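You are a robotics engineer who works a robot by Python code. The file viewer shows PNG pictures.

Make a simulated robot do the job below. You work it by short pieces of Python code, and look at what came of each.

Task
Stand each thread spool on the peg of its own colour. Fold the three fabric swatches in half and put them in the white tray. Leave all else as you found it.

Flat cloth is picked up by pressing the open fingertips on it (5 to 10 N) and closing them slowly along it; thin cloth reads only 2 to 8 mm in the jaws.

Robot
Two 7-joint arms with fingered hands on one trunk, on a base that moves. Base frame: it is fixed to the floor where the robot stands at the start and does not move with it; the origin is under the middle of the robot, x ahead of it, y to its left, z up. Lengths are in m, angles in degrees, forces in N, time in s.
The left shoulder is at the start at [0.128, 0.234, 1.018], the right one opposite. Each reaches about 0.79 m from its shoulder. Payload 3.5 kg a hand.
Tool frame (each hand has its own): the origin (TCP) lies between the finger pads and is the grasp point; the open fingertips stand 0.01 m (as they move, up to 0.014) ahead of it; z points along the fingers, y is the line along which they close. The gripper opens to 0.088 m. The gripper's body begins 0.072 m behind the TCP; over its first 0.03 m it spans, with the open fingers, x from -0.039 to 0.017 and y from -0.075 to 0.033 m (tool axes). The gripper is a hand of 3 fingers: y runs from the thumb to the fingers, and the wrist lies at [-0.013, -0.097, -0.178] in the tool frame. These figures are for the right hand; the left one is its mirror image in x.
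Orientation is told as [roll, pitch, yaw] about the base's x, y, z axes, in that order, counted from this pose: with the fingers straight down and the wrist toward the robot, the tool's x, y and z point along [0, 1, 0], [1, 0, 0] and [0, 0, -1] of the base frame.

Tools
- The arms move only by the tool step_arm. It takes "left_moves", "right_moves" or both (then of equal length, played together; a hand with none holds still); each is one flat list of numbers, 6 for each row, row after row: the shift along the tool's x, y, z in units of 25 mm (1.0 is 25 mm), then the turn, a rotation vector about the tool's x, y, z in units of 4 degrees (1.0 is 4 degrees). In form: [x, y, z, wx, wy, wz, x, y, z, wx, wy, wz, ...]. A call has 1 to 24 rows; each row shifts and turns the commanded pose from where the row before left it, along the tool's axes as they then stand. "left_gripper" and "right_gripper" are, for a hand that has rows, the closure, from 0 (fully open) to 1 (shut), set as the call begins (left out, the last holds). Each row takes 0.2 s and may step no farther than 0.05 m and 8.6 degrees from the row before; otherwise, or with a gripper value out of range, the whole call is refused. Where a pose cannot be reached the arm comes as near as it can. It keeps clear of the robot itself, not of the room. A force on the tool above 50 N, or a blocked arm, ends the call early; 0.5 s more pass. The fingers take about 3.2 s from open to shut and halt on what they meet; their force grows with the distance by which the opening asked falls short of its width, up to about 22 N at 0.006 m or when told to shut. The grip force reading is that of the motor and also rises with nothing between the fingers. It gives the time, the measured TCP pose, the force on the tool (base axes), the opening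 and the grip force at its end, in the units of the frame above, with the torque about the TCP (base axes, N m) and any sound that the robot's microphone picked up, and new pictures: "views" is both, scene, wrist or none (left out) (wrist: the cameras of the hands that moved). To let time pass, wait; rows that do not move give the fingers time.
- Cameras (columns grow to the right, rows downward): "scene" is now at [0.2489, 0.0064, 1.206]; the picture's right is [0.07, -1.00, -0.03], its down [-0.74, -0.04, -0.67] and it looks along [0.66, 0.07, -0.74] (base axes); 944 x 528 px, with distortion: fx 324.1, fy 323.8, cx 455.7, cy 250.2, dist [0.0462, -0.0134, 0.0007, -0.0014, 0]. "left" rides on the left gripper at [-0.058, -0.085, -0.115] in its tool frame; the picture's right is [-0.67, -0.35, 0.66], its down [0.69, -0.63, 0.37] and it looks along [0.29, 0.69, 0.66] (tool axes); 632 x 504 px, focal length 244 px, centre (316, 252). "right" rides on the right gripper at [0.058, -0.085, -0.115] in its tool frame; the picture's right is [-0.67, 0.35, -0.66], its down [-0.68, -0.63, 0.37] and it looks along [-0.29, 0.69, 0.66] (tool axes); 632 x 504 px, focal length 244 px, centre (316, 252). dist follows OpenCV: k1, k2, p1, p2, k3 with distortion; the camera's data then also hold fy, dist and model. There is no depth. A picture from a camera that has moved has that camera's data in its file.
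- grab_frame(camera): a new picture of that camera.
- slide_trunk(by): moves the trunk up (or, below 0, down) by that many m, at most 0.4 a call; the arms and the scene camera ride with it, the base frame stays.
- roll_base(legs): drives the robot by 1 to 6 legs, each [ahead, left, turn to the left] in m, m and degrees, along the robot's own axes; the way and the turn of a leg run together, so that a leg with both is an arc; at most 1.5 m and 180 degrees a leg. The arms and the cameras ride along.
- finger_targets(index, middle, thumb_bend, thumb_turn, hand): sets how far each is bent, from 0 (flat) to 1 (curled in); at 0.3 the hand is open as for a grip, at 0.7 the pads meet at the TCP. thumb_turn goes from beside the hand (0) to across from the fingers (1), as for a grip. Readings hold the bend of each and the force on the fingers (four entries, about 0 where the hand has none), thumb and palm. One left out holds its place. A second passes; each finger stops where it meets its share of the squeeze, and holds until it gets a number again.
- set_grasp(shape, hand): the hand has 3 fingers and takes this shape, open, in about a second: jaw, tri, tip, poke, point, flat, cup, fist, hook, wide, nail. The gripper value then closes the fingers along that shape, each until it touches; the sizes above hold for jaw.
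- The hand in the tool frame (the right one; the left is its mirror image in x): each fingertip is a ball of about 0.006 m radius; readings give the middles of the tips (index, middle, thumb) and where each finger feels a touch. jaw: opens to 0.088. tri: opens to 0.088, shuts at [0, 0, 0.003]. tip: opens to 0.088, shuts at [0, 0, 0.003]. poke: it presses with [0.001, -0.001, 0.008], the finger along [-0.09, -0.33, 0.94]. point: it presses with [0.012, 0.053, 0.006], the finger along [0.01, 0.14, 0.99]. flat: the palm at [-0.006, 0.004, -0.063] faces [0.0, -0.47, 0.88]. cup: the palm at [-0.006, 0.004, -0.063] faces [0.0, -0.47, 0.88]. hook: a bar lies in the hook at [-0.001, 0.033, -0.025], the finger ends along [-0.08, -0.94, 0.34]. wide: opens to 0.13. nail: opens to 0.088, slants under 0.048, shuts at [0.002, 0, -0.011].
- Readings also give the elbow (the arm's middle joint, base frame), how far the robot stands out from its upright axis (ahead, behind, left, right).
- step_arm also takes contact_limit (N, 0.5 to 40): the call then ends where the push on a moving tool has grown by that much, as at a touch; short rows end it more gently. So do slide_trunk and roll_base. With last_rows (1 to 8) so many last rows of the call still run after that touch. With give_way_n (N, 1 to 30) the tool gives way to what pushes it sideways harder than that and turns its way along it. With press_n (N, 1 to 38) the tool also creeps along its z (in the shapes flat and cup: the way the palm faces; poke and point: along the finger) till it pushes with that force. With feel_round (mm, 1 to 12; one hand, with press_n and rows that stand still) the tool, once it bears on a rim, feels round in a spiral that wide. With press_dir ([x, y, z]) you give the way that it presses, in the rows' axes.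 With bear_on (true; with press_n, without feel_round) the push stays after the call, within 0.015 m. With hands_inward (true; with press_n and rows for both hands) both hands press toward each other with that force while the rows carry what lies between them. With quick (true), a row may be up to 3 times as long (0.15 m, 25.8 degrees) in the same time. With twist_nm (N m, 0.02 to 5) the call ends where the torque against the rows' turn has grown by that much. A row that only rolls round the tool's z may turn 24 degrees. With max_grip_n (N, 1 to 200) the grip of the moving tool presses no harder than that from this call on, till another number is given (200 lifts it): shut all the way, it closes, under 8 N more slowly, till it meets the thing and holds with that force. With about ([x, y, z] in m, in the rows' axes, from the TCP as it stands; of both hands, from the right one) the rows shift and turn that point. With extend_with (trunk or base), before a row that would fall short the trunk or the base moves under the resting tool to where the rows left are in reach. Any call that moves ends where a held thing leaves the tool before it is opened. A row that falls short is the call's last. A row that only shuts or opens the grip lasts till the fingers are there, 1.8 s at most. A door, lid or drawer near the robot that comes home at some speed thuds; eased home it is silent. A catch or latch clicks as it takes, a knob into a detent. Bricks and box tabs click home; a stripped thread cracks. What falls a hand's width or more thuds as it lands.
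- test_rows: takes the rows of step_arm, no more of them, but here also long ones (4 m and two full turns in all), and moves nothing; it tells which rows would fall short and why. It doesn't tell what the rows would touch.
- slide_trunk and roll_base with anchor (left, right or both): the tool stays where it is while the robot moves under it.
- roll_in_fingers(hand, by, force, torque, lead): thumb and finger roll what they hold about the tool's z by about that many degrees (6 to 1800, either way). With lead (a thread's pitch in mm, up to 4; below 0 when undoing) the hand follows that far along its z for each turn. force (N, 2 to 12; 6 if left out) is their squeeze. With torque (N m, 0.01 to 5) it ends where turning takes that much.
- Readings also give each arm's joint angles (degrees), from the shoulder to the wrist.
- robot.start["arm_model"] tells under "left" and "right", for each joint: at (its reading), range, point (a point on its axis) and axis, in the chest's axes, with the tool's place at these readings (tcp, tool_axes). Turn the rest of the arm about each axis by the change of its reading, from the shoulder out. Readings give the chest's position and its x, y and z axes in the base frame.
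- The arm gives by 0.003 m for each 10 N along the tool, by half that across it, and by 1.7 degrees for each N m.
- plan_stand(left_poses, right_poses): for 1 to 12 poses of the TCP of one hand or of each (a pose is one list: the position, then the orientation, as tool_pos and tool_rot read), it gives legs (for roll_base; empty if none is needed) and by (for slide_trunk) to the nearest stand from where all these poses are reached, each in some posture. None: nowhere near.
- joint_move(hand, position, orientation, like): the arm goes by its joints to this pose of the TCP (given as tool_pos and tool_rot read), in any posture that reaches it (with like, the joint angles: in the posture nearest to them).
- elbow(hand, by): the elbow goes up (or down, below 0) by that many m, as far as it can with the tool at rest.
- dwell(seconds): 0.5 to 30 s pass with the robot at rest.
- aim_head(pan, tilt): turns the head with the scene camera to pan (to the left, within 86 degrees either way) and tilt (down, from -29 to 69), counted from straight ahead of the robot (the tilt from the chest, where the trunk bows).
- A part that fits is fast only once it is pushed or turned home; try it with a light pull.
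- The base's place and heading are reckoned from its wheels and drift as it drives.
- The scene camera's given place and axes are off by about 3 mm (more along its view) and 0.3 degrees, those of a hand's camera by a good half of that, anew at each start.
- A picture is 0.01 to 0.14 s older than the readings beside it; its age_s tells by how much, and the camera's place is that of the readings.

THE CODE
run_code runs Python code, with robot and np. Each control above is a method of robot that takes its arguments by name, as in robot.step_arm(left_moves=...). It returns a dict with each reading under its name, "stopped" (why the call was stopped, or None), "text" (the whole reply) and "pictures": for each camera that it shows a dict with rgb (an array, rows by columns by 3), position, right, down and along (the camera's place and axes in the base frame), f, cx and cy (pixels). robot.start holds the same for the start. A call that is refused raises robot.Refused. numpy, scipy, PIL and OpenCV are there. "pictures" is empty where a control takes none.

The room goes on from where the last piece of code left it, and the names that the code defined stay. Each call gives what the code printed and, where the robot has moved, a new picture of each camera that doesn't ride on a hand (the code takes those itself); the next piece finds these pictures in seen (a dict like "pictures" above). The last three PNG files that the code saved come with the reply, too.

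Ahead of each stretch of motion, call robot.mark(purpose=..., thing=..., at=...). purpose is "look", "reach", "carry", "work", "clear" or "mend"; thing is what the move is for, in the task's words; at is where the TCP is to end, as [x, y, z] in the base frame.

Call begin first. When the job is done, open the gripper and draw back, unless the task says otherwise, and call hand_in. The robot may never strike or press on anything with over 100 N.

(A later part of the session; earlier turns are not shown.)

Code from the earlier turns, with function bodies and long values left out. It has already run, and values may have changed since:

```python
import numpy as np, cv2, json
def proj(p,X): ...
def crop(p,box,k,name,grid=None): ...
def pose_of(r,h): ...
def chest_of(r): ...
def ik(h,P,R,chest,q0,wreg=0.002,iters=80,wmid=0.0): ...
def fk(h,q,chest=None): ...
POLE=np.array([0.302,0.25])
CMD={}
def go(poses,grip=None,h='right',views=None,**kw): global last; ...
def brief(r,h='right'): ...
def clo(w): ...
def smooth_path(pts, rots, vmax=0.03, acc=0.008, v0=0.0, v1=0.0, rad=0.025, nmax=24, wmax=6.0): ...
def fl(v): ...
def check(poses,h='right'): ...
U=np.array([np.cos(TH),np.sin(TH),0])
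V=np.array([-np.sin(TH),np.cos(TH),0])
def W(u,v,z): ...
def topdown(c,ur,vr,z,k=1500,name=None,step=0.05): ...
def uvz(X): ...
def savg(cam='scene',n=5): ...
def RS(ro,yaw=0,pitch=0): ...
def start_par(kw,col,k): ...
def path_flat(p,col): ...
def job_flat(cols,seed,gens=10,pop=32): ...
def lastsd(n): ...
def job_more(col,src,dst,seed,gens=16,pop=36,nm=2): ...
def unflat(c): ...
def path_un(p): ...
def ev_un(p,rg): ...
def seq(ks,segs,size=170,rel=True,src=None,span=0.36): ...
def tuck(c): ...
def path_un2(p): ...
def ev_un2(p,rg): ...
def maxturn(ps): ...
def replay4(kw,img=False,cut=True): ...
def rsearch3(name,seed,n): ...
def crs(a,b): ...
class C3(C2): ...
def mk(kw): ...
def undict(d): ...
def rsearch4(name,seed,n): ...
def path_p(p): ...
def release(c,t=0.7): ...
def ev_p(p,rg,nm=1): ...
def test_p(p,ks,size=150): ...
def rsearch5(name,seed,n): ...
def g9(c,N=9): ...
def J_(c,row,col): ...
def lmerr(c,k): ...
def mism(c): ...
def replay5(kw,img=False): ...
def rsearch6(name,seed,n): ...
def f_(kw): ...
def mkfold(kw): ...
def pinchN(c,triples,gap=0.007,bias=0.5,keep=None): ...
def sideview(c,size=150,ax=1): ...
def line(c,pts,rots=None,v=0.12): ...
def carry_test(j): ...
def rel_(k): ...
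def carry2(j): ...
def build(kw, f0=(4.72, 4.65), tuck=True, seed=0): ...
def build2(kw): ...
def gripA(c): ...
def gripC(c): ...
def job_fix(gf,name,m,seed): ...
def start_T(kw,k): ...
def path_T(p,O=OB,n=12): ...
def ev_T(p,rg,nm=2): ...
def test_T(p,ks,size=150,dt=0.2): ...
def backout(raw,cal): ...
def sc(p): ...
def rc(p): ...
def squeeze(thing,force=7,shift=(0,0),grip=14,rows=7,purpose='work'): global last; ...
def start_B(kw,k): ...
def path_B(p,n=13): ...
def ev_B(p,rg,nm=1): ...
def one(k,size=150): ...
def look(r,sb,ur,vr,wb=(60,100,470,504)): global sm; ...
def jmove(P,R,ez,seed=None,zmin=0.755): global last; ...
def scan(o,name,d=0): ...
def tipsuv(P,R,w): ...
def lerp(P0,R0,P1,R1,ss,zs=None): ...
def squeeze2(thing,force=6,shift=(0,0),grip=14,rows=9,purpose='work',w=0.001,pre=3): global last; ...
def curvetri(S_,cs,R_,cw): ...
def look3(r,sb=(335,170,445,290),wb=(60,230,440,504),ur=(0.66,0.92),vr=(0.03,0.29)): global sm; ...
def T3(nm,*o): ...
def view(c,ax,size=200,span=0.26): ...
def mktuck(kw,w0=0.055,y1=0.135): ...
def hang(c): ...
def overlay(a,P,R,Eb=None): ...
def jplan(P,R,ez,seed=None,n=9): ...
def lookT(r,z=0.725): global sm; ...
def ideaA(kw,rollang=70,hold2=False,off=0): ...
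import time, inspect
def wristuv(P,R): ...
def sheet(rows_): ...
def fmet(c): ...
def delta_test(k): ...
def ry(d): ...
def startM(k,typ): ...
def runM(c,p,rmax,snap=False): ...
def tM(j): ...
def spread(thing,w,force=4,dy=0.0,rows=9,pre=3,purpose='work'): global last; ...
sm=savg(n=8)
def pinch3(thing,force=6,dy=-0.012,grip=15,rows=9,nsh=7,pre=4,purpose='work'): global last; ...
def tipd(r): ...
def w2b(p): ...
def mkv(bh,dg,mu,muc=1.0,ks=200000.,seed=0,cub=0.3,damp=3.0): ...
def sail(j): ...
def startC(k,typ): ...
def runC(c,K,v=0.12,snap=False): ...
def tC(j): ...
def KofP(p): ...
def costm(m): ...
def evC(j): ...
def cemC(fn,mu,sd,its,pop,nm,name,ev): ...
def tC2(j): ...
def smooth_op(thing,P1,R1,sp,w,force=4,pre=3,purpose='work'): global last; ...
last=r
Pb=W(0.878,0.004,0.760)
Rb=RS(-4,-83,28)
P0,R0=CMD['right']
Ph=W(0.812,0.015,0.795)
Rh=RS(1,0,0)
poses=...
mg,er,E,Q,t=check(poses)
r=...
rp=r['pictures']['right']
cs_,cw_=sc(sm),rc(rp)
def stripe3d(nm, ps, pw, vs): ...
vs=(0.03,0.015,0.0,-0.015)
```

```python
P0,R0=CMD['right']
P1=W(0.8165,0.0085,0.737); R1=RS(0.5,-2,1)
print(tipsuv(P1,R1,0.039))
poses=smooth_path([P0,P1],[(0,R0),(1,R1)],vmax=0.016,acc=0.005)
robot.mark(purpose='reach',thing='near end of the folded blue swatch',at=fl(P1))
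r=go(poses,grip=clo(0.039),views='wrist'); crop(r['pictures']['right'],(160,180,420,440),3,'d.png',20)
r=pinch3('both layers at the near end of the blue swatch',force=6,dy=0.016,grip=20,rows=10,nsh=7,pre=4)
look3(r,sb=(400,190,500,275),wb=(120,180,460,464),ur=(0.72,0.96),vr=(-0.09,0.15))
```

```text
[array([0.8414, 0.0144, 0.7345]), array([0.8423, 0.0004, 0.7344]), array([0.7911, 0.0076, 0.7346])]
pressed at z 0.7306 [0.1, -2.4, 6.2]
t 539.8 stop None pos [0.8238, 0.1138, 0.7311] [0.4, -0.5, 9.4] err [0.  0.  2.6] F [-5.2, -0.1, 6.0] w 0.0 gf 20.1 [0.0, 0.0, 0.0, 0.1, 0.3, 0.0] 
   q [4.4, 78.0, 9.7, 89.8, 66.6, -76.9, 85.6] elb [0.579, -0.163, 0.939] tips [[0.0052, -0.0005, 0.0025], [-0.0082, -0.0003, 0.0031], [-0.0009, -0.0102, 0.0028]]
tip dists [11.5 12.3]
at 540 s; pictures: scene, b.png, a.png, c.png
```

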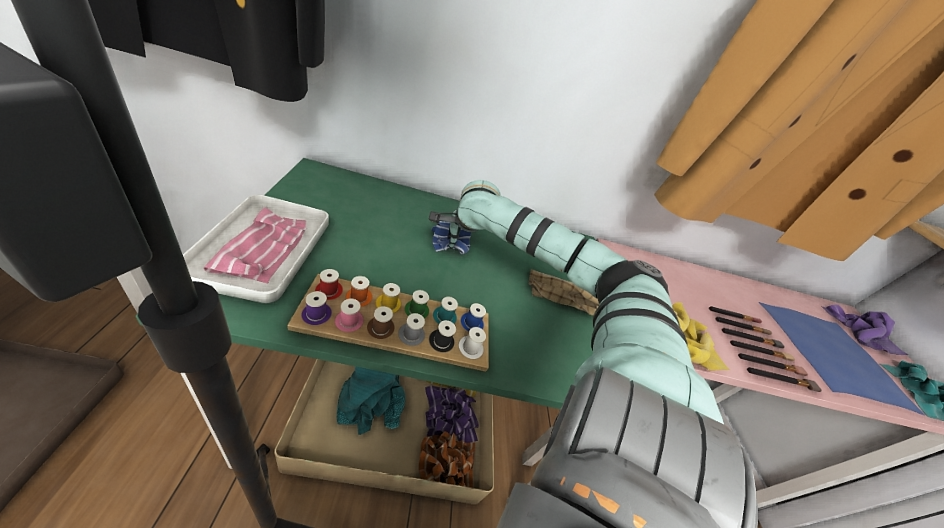

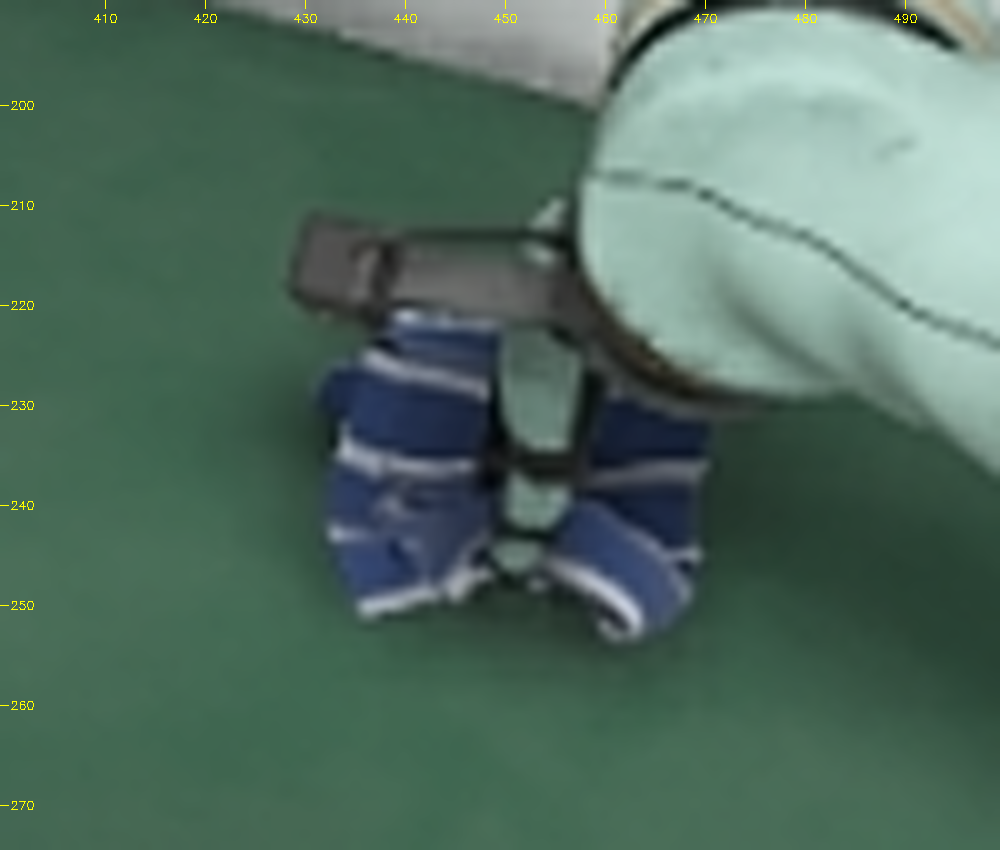

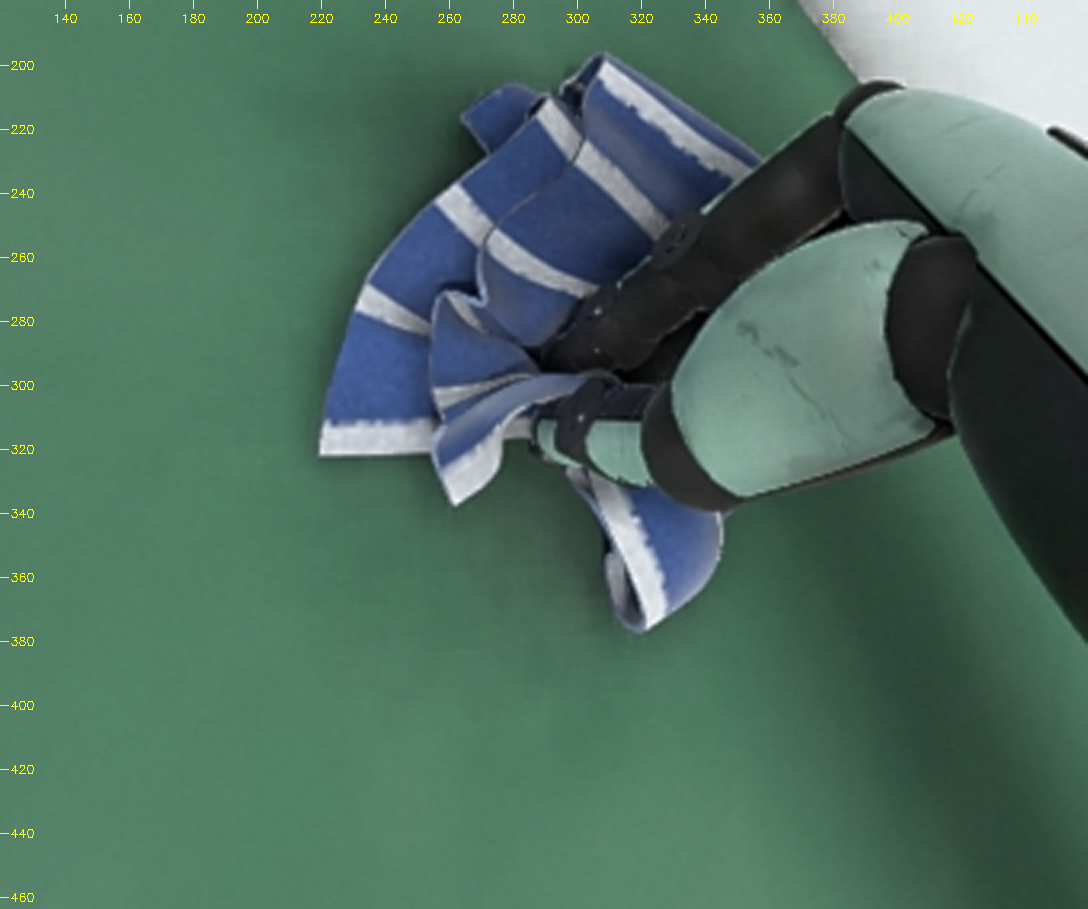

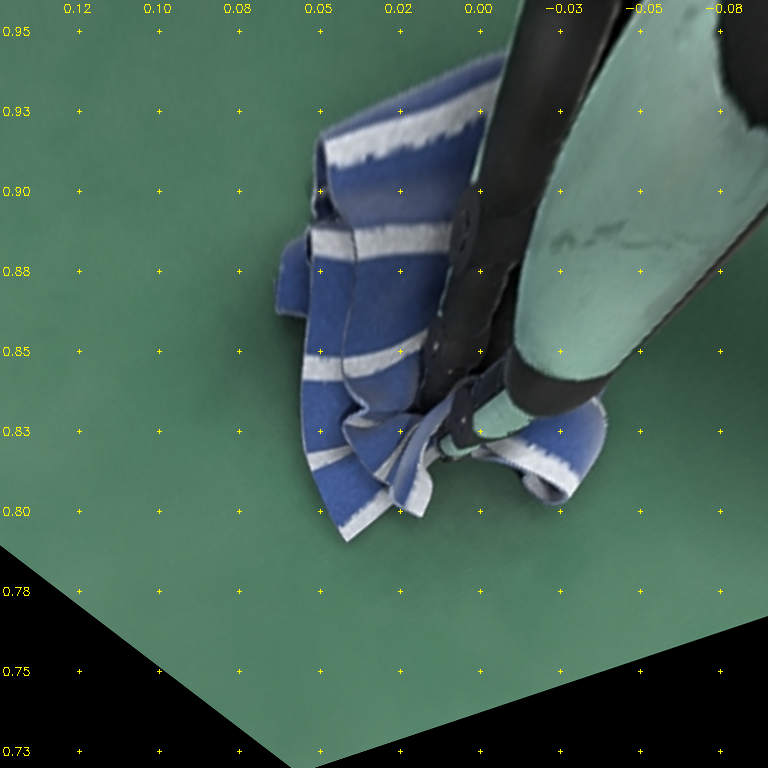

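```python
P0,R0=CMD['right']
for ro in (0,12,20):
    Pu=W(0.825,0.06,0.935); Ru=RS(ro,-4,2)
    poses=smooth_path([P0,W(0.842,0.010,0.80),W(0.842,0.025,0.89),Pu],[(0,R0),(0.3,R0),(1,Ru)],vmax=0.024,acc=0.005,rad=0.05)
    mg,er,E,Q,t=check(poses); print(ro,len(poses),round(mg,1),uvz(E[-1]).round(3),Q[-1].round(0),t,E[:,2].min().round(3),E[:,2].max().round(3))
robot.mark(purpose='carry',thing='blue swatch to the white tray',at=fl(W(0.63,0.37,0.755)))
Ru=RS(12,-4,2); poses=smooth_path([P0,W(0.842,0.010,0.80),W(0.842,0.025,0.89),Pu],[(0,R0),(0.3,R0),(1,Ru)],vmax=0.024,acc=0.005,rad=0.05)
r=go(poses,views='both'); brief(r); tipd(r)
def lookH(r,sb,wb=(100,180,460,504)):
    global sm
    sm=savg(n=3); crop(sm,sb,min(9,950/(sb[3]-sb[1])),'b.png',10); crop(r['pictures']['right'],wb,2.6,'a.png',20)
lookH(r,(380,100,500,240))
```

```text
0 14 43.7 [ 0.567 -0.202  1.073] [  9. 103.  16.  89.  96. -92.  88.] every row is in reach 0.94 1.073
12 14 53.5 [ 0.565 -0.224  1.027] [  2.  93.  32.  91.  93. -90.  87.] every row is in reach 0.94 1.027
20 14 52.3 [ 0.56  -0.236  1.002] [  0.  87.  38.  92.  91. -86.  85.] every row is in reach 0.94 1.002
t 543.2 stop None pos [0.8148, 0.1631, 0.9338] [11.6, -1.6, 11.1] err [ 3.7  0.8 -1.2] F [0.6, -0.3, -0.9] w 0.0 gf 20.4 [0.0, 0.0, 0.1, 0.0, 0.0, 0.1] 
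   q [3.3, 92.9, 31.3, 90.0, 92.7, -90.1, 86.5] elb [0.59, -0.15, 1.026] tips [[0.0052, -0.0005, 0.0025], [-0.0082, -0.0003, 0.0031], [-0.0009, -0.0102, 0.0028]]
tip dists [11.5 12.3]
at 544 s; pictures: scene, b.png, a.png
```

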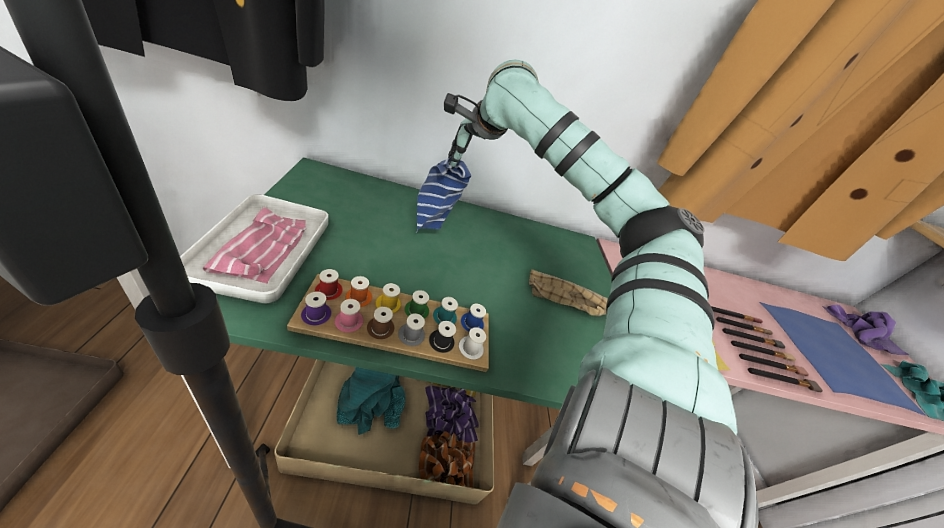

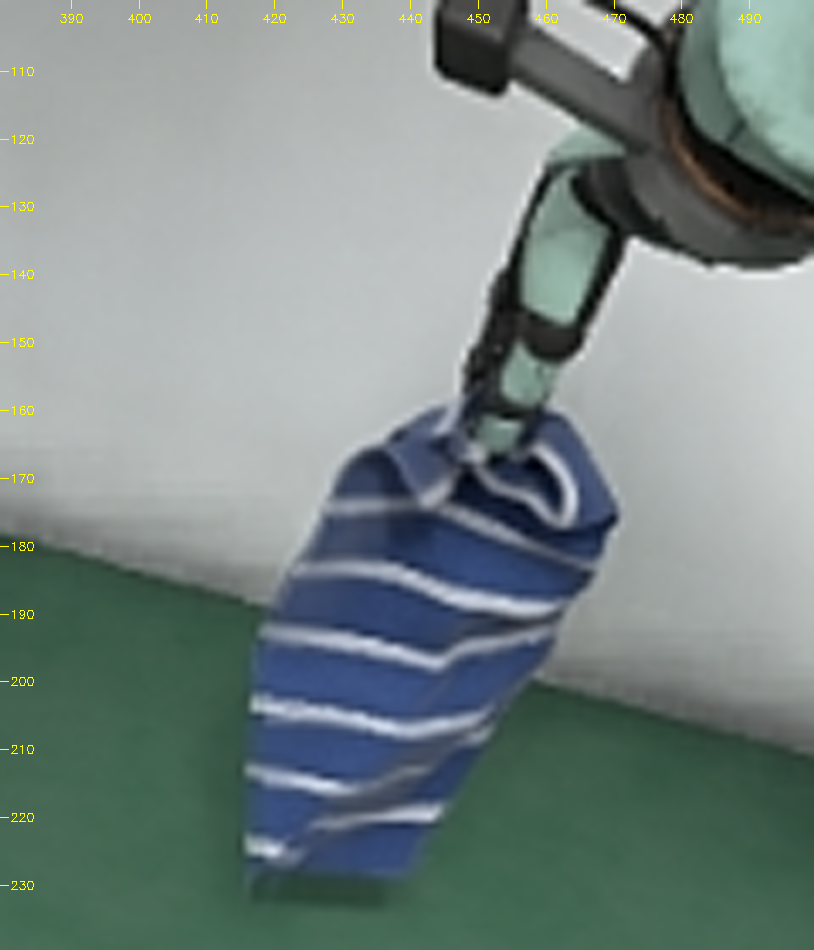

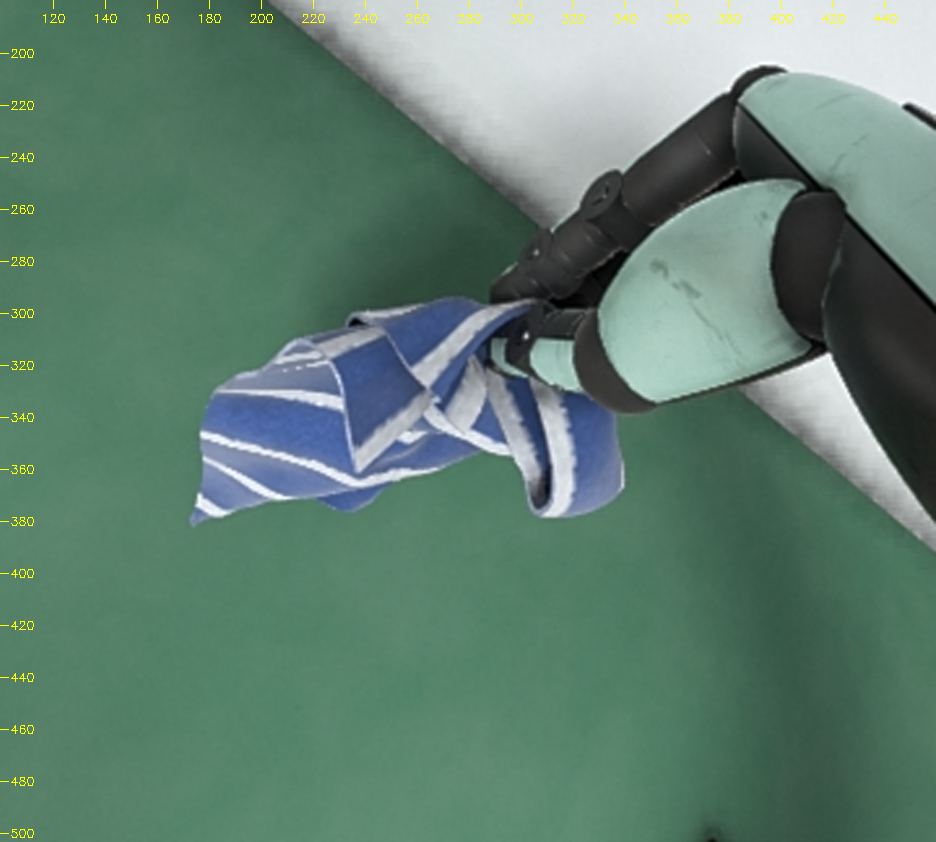

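```python
rp=r['pictures']['right']; cs_,cw_=sc(sm),rc(rp)
print(uvz(pose_of(r,'right')[0]).round(3))
for nm,a_,b_ in (('FR',(416.5,231.5),(174,381)),('Mf?',(440,229.5),(235,376)),('s7 L',(416,224.5),(176,371)),('s6 L',(416,213.3),(178,357)),('s5 L',(416.5,203.5),(178,346)),('s4 L',(418,193),(183,331)),('NR',(442,174),(238,361)),('Mn',(463,177),(310,378))): T3(nm,(cs_,a_),(cw_,b_))
sm=savg(n=8); crop(sm,(400,185,475,245),15,'b.png',5); crop(rp,(160,285,350,400),6,'a.png',10)
```

```text
[0.829 0.06  0.934]
FR [0.7819 0.0937 0.7688] [1.4 3.4]
Mf? [0.8163 0.0454 0.7651] [0.3 0.7]
s7 L [0.7864 0.0982 0.7839] [1.6 3.7]
s6 L [0.7904 0.1039 0.8099] [1.5 3.8]
s5 L [0.7912 0.1079 0.834 ] [1.3 3.5]
s4 L [0.795  0.1103 0.8574] [1.1 3. ]
NR [0.7804 0.0733 0.922 ] [0.8 3.1]
Mn [0.7965 0.0323 0.9199] [0.5 1.7]
at 545 s; pictures: b.png, a.png
```

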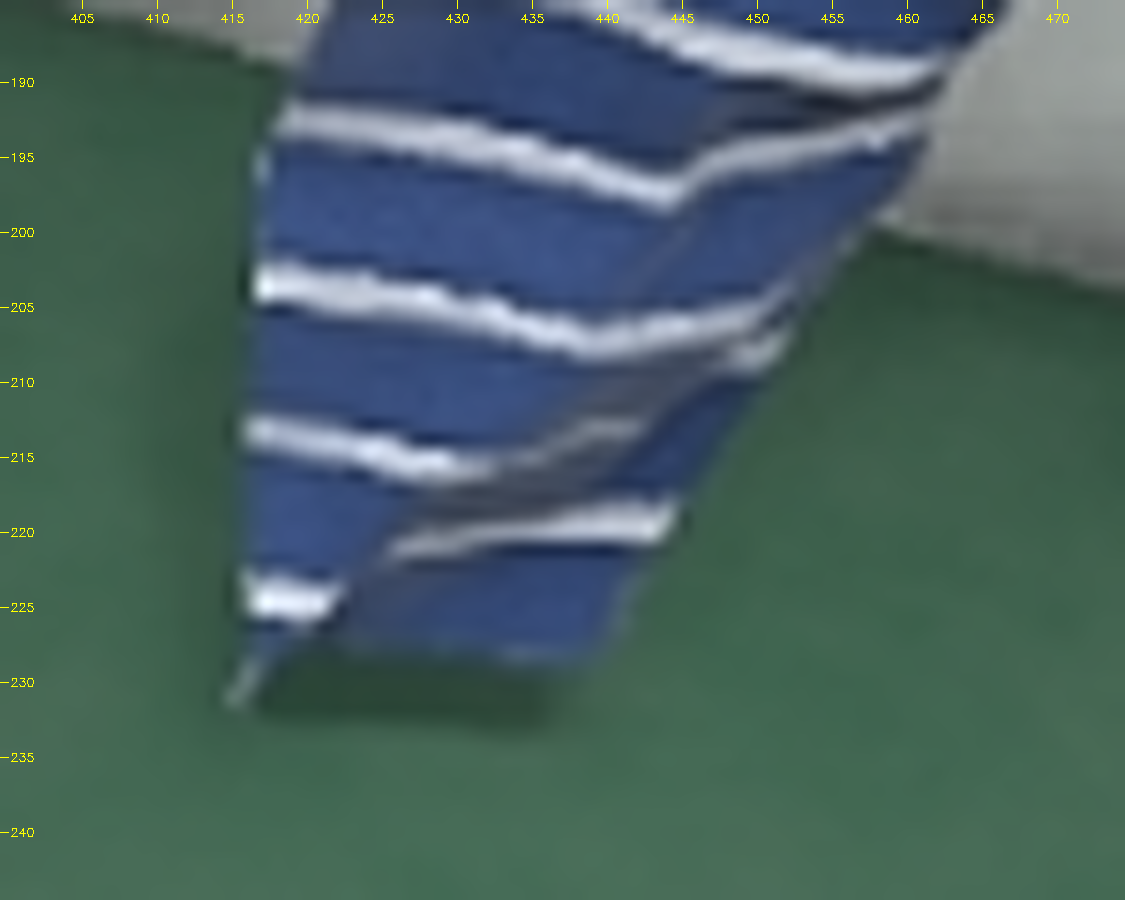

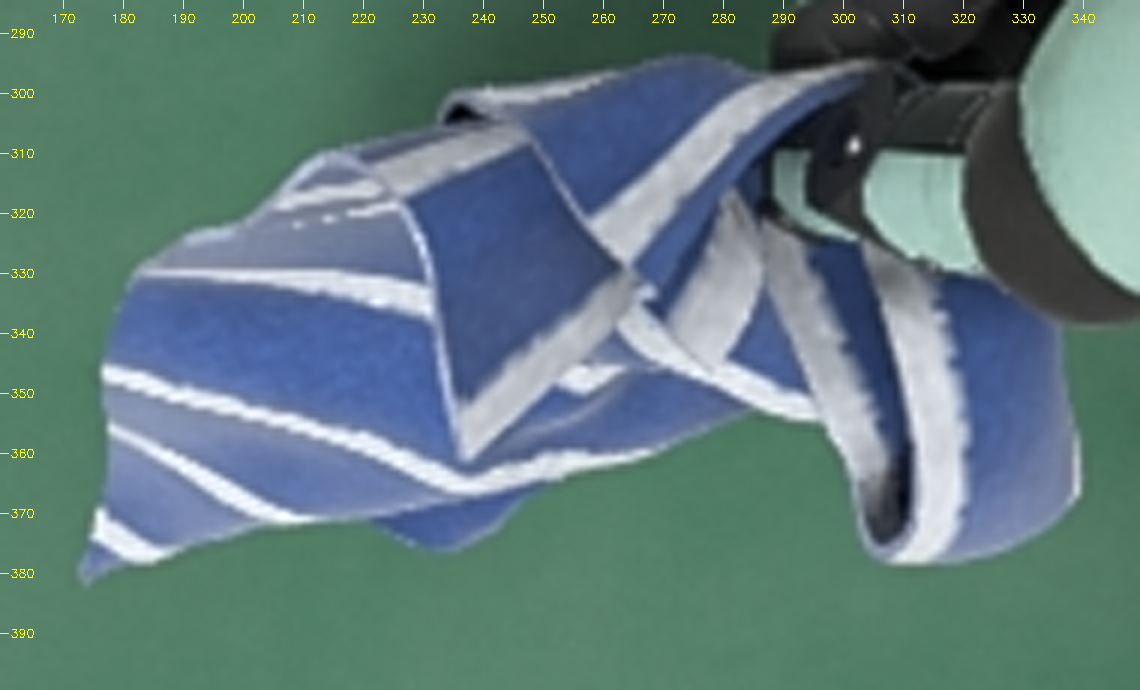

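```python
P0,R0=CMD['right']
robot.mark(purpose='work',thing='shake the pleat out of the hanging blue swatch',at=fl(P0))
r=go([(P0+U*d,R0) for d in (-0.045,0.04,-0.045,0.04,0,0,0)],quick=True,views='both'); brief(r); tipd(r)
time.sleep(1.0); g=robot.grab_frame(camera='right'); rp=g['pictures']['right']
sm=savg(n=6); crop(sm,(390,140,490,245),9,'b.png',10); crop(rp,(140,260,360,420),5,'a.png',10)
```

```text
t 547.0 stop None pos [0.8144, 0.1626, 0.9344] [11.6, -1.4, 11.1] err [ 3.3  0.3 -0.6] F [1.2, -0.6, -1.3] w 0.0 gf 19.7 [0.0, 0.0, 0.0, 0.0, 0.1, 0.0] 
   q [2.3, 93.5, 31.8, 89.8, 93.2, -89.5, 86.5] elb [0.59, -0.151, 1.029] tips [[0.0052, -0.0005, 0.0025], [-0.0082, -0.0003, 0.0031], [-0.0009, -0.0102, 0.0028]]
tip dists [11.5 12.3]
at 550 s; pictures: scene, b.png, a.png
```

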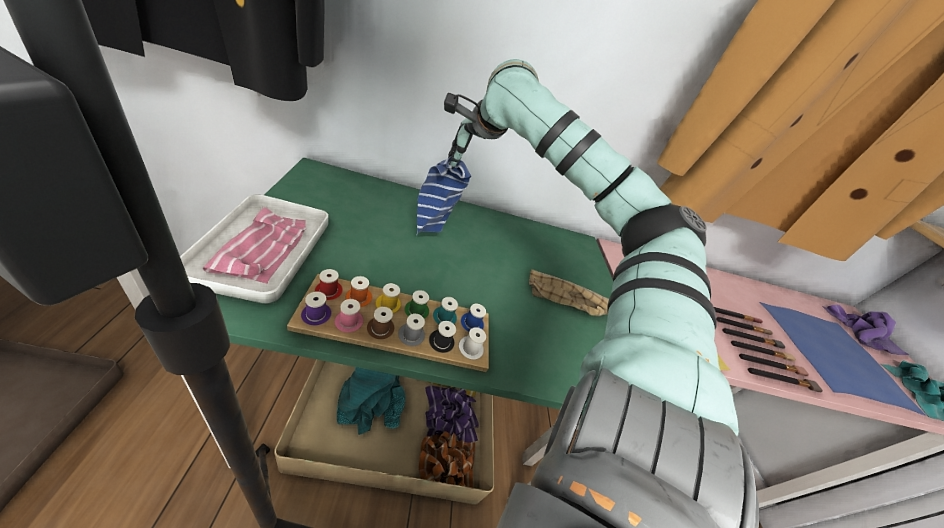

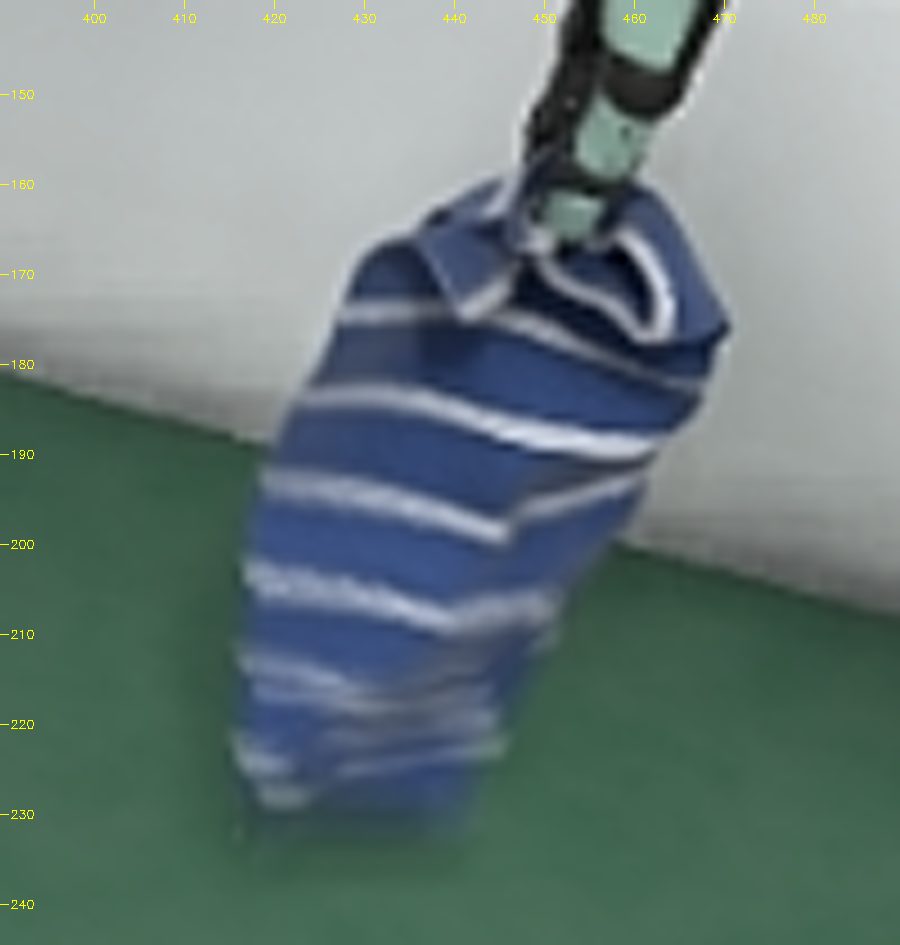

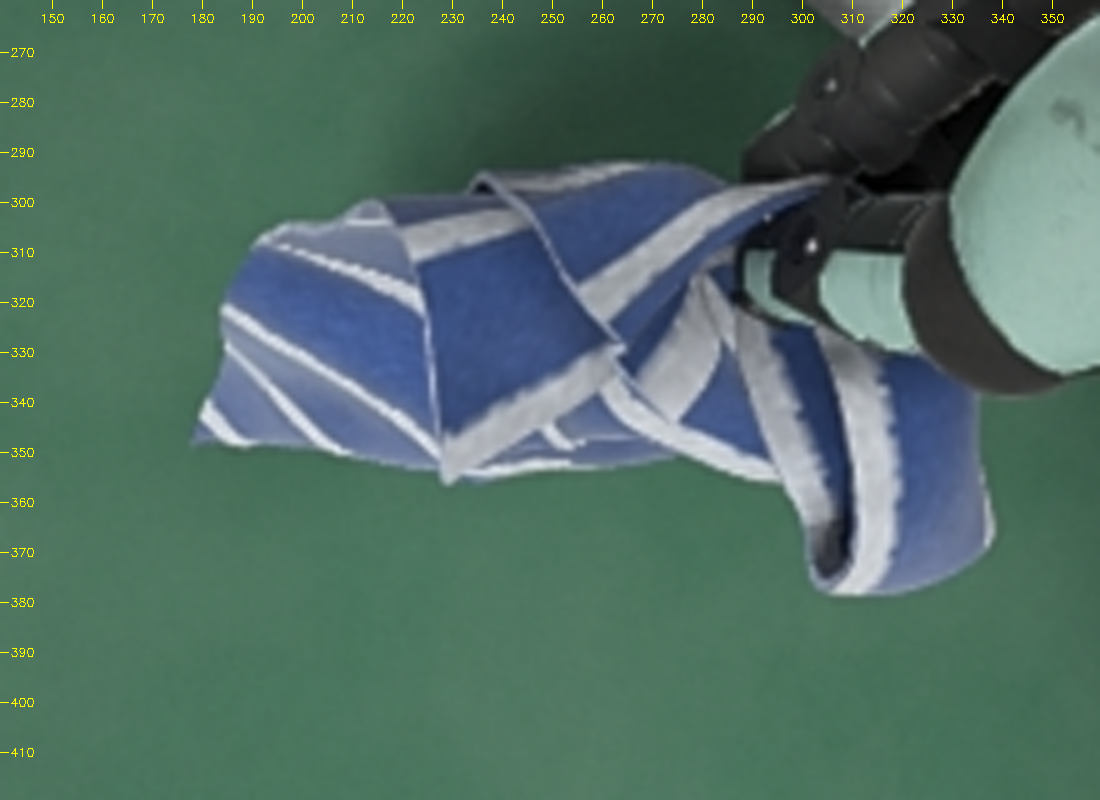

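```python
P0,R0=CMD['right']
Pe=W(0.722,0.055,0.745); Re=RS(8,-2,0)
poses=smooth_path([P0,W(0.935,0.055,0.915),W(0.905,0.055,0.862),W(0.80,0.055,0.805),Pe],[(0,R0),(0.4,RS(10,-2,6)),(1,Re)],vmax=0.026,acc=0.006,rad=0.035)
mg,er,E,Q,t=check(poses); print(len(poses),round(mg,1),uvz(E[-1]).round(3),Q[-1].round(0),t,E[:,2].min().round(3),E[:,2].max().round(3),Q[:,3].min())
if mg>8 and 'every row' in t:
    robot.mark(purpose='mend',thing='lay the blue swatch out to smooth its far end',at=fl(Pe))
    r=go(poses,views='both'); brief(r); tipd(r)
    look3(r,sb=(380,195,490,300),wb=(160,130,460,400),ur=(0.66,0.94),vr=(-0.06,0.18))
```

```text
19 28.5 [ 0.554 -0.246  1.032] [-18.  95.  15. 115.  65. -70. 120.] every row is in reach 1.024 1.067 66.3435735679208
t 556.7 stop None pos [0.7105, 0.1433, 0.7449] [7.8, 0.5, 9.2] err [ 1.  -1.2 -0.1] F [1.1, 0.3, -0.5] w 0.0 gf 20.4 [0.1, 0.0, 0.1, 0.1, 0.0, 0.0] 
   q [-17.3, 93.7, 14.8, 115.1, 65.7, -71.2, 118.4] elb [0.58, -0.177, 1.025] tips [[0.0052, -0.0005, 0.0025], [-0.0082, -0.0003, 0.0031], [-0.0009, -0.0102, 0.0028]]
tip dists [11.5 12.3]
at 557 s; pictures: scene, b.png, a.png, c.png
```

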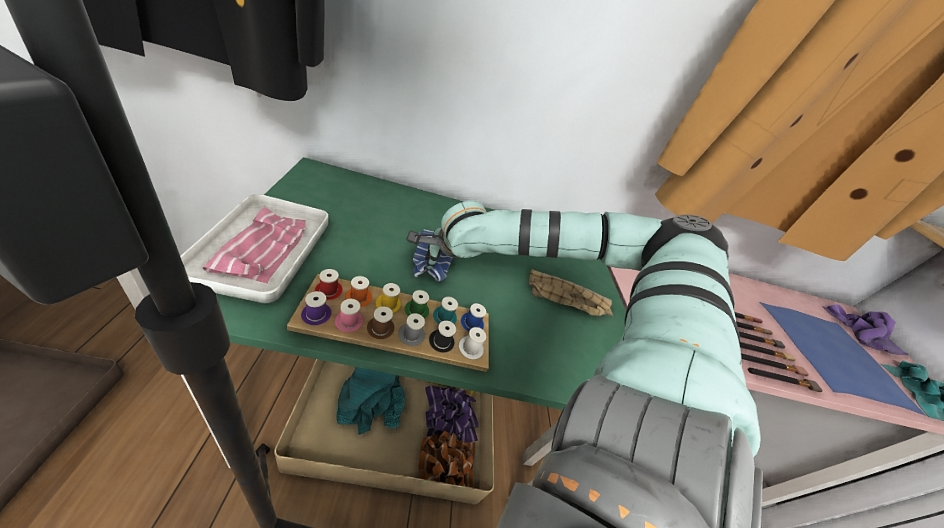

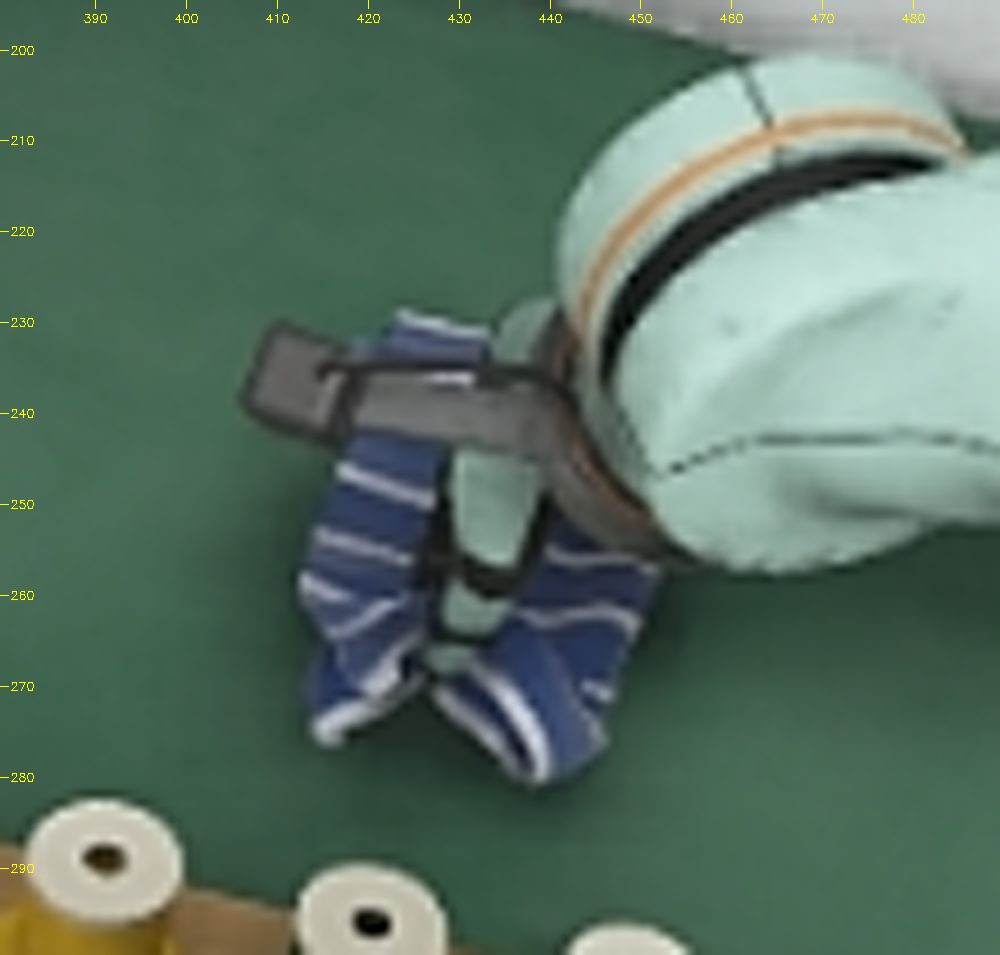

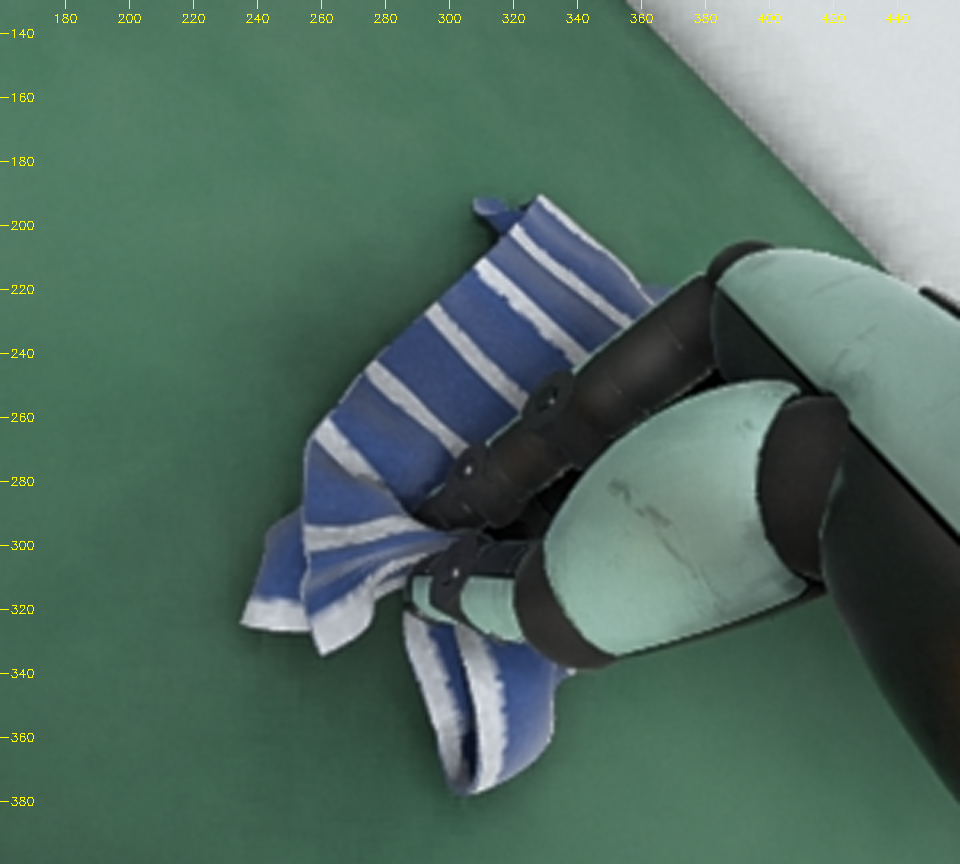

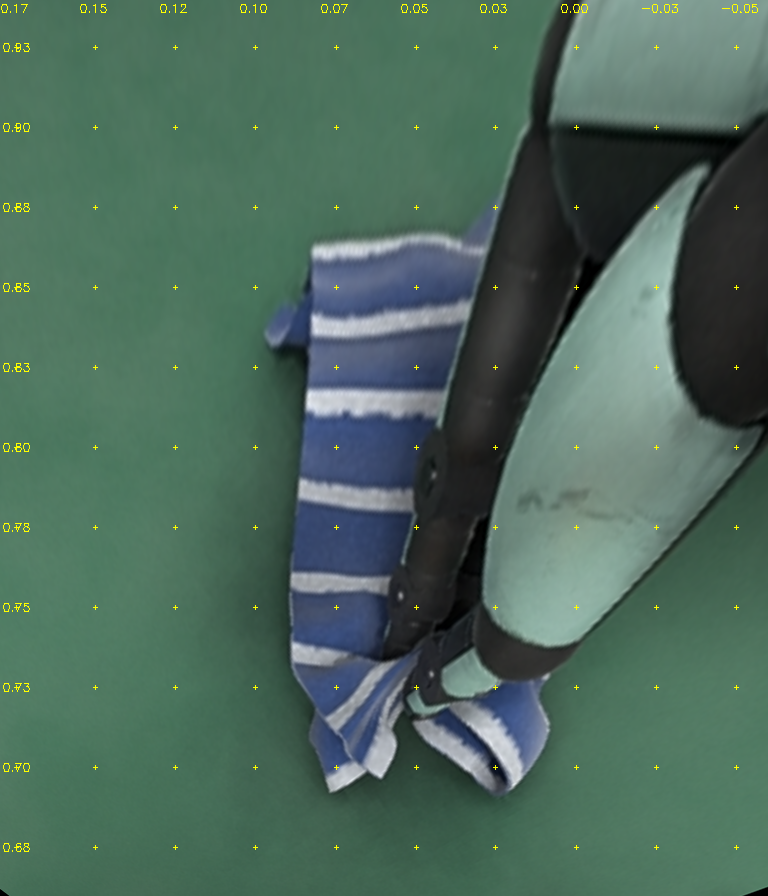

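```python
c0=sc(robot.start['pictures']['scene']); c1=sc(sm)
T3('cuff',(c0,(227,50)),(c1,(325,55))); T3('hem R',(c0,(230,88)),(c1,(307,88))); T3('hem L',(c0,(160,107)),(c1,(237,88))); T3('button',(c0,(112,12)),(c1,(241,2)))
P0,R0=CMD['right']
Pt_=W(0.820,0.383,0.932); Rt_=RS(24,-4,10)
seg1=smooth_path([P0,W(0.765,0.06,0.83),W(0.80,0.12,0.94),Pt_],[(0,R0),(0.35,RS(24,-4,6)),(1,Rt_)],vmax=0.031,acc=0.004,rad=0.09)
mg,er,E,Q,t=check(seg1); print(len(seg1),maxturn(seg1),round(mg,1),t); print(np.c_[Q[::3].round(0),np.array([uvz(e) for e in E[::3]]).round(2)])
Pe=W(0.630,0.385,0.760); Re=RS(9,-4,0)
seg2=smooth_path([Pt_,W(0.812,0.384,0.897),W(0.72,0.385,0.838),W(0.665,0.385,0.797),Pe],[(0,Rt_),(0.5,RS(20,-4,4)),(1,Re)],vmax=0.018,acc=0.004,rad=0.03)
ch=chest_of(last); q=Q[-1].copy(); Pk,_,_,_=fk('right',np.array(last['right_joint angles']),ch); dP=Pk-np.array(last['right_tool_pos'])
for i,(Pp,Rp) in enumerate(seg2):
    q,err,mg_,pts=ik('right',Pp+dP,Rp,ch,q,iters=10)
    if i%3==0 or i==len(seg2)-1: print(q.round(0),round(mg_,1),uvz(pts[3]).round(3),wristuv(Pp,Rp))
print(POLE, uvz(np.array([POLE[0],POLE[1],0])) if np.ndim(POLE)==1 else '')
```

```text
cuff [0.9256 0.3492 1.0164] [3.6 2.9]
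hem R [0.9675 0.4039 0.9331] [0.5 0.4]
hem L [0.9095 0.5178 0.9184] [2.9 2.5]
button [0.9042 0.4829 1.0708] [3.  2.3]
23 3.2194099167388126 1.0 every row is in reach
[[-17.    94.    15.   115.    65.   -71.   119.     0.55  -0.25   1.02]
 [-21.    91.    24.   114.    68.   -71.   113.     0.55  -0.26   1.02]
 [-21.    88.    35.   111.    73.   -70.   104.     0.54  -0.27   1.01]
 [-16.    94.    38.   103.    80.   -67.   101.     0.56  -0.24   1.04]
 [-18.   123.    24.    90.    88.   -47.   107.     0.56  -0.15   1.14]
 [-36.   144.    29.    72.    99.   -37.   105.     0.54  -0.04   1.16]
 [-55.   146.    53.    53.   100.   -45.   100.     0.55  -0.01   1.12]
 [-65.   146.    73.    44.    93.   -52.    97.     0.56  -0.01   1.09]]
[-65. 146.  76.  43.  92. -53.  97.] 1.0 [ 0.559 -0.009  1.095] [0.703 0.291 1.068]
[-65. 146.  72.  47.  92. -52. 101.] 1.0 [ 0.56  -0.009  1.094] [0.695 0.294 1.044]
[-65. 146.  71.  57.  88. -55. 113.] 1.0 [ 0.56  -0.009  1.093] [0.66  0.3   1.018]
[-65. 146.  71.  66.  86. -61. 123.] 1.0 [ 0.56  -0.009  1.093] [0.62  0.307 0.996]
[-65. 146.  70.  72.  86. -68. 130.] 1.0 [ 0.56  -0.009  1.093] [0.58  0.32  0.972]
[-65. 146.  69.  76.  88. -72. 136.] 1.0 [ 0.561 -0.01   1.092] [0.548 0.333 0.945]
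[-65. 146.  68.  77.  88. -73. 138.] 1.0 [ 0.561 -0.01   1.092] [0.536 0.338 0.934]
[0.302 0.25 ] [0.3308 0.2104 0.    ]
at 557 s; pictures: scene
```

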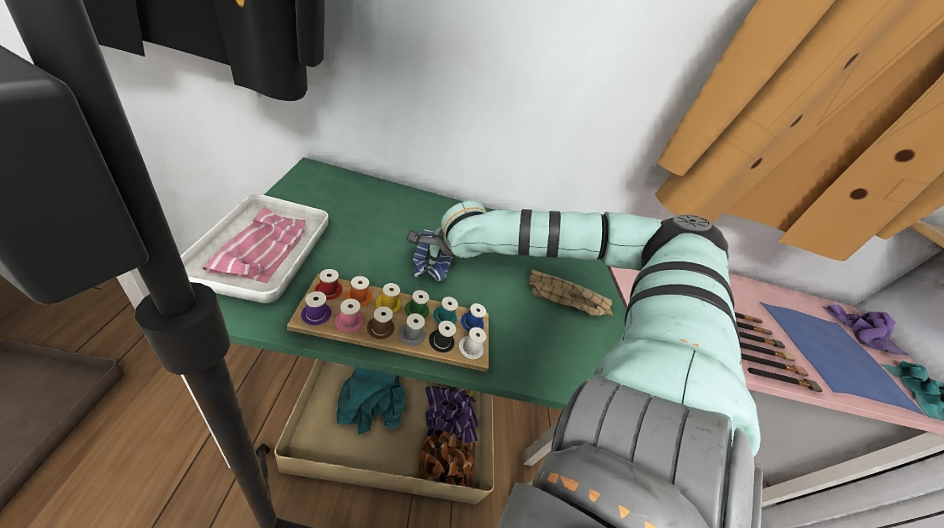

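```python
def seqik(poses,q0=None):
    ch=chest_of(last); q=np.array(last['right_joint angles']); Pk,_,_,_=fk('right',q,ch); dP=Pk-np.array(last['right_tool_pos']); q=q if q0 is None else np.array(q0,float); Q=[];E=[];M=[];er=0
    for Pp,Rp in poses:
        q,err,mg_,pts=ik('right',Pp+dP,Rp,ch,q,iters=10); Q.append(q);E.append(uvz(pts[3]));M.append(mg_); er=max(er,err)
    return np.array(Q),np.array(E),min(M),er
res=[]
for ro in (24,32,40):
  for pi in (0,10,18):
    for f in (0.15,0.3):
      for u2 in (0.80,0.84):
        s1=smooth_path([P0,W(0.775,0.06,0.83),W(u2,0.13,0.93),Pt_],[(0,R0),(f,RS(ro,-4,pi)),(0.7,RS(ro,-4,pi)),(1,Rt_)],vmax=0.031,acc=0.004,rad=0.09)
        Q,E,m,er=seqik(s1); res.append((round(m,1),ro,pi,f,u2,round(maxturn(s1),1),Q[-1].round(0).tolist(),E[:,2].max().round(2),E[:,2].min().round(2),np.abs(np.diff(Q,axis=0)).max().round(0)))
for x in sorted(res,key=lambda x:-x[0])[:14]: print(x)
```

```text
(np.float64(28.6), 40, 10, 0.3, 0.84, np.float64(6.5), [84.0, 58.0, -34.0, 58.0, 58.0, -81.0, 96.0], np.float64(1.08), np.float64(0.97), np.float64(25.0))
(np.float64(28.4), 40, 18, 0.3, 0.84, np.float64(7.2), [84.0, 58.0, -34.0, 58.0, 58.0, -81.0, 96.0], np.float64(1.03), np.float64(0.95), np.float64(19.0))
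(np.float64(28.3), 40, 18, 0.3, 0.8, np.float64(7.1), [84.0, 58.0, -34.0, 58.0, 58.0, -81.0, 96.0], np.float64(1.04), np.float64(0.95), np.float64(20.0))
(np.float64(26.5), 40, 18, 0.15, 0.84, np.float64(10.5), [84.0, 58.0, -34.0, 58.0, 58.0, -81.0, 96.0], np.float64(1.07), np.float64(0.92), np.float64(26.0))
(np.float64(1.0), 24, 0, 0.15, 0.8, np.float64(4.6), [-65.0, 146.0, 75.0, 43.0, 92.0, -53.0, 97.0], np.float64(1.16), np.float64(0.99), np.float64(10.0))
(np.float64(1.0), 24, 0, 0.15, 0.84, np.float64(4.5), [-65.0, 146.0, 75.0, 43.0, 92.0, -53.0, 97.0], np.float64(1.16), np.float64(0.99), np.float64(11.0))
(np.float64(1.0), 24, 0, 0.3, 0.8, np.float64(3.4), [-65.0, 146.0, 75.0, 43.0, 92.0, -53.0, 97.0], np.float64(1.16), np.float64(1.01), np.float64(11.0))
(np.float64(1.0), 24, 0, 0.3, 0.84, np.float64(3.4), [-65.0, 146.0, 75.0, 43.0, 92.0, -53.0, 97.0], np.float64(1.16), np.float64(1.01), np.float64(12.0))
(np.float64(1.0), 24, 10, 0.15, 0.8, np.float64(5.5), [-65.0, 146.0, 75.0, 43.0, 92.0, -53.0, 97.0], np.float64(1.16), np.float64(0.98), np.float64(10.0))
(np.float64(1.0), 24, 10, 0.15, 0.84, np.float64(5.4), [-65.0, 146.0, 75.0, 43.0, 92.0, -53.0, 97.0], np.float64(1.16), np.float64(0.98), np.float64(11.0))
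(np.float64(1.0), 24, 10, 0.3, 0.8, np.float64(4.0), [-65.0, 146.0, 75.0, 43.0, 92.0, -53.0, 97.0], np.float64(1.17), np.float64(1.0), np.float64(12.0))
(np.float64(1.0), 24, 10, 0.3, 0.84, np.float64(4.0), [-65.0, 146.0, 75.0, 43.0, 92.0, -53.0, 97.0], np.float64(1.17), np.float64(1.01), np.float64(14.0))
(np.float64(1.0), 24, 18, 0.15, 0.8, np.float64(6.9), [-65.0, 146.0, 76.0, 43.0, 92.0, -53.0, 97.0], np.float64(1.17), np.float64(0.97), np.float64(11.0))
(np.float64(1.0), 24, 18, 0.15, 0.84, np.float64(6.9), [-65.0, 146.0, 76.0, 43.0, 92.0, -53.0, 97.0], np.float64(1.17), np.float64(0.97), np.float64(12.0))
at 557 s; pictures: none, as the robot has not moved
```

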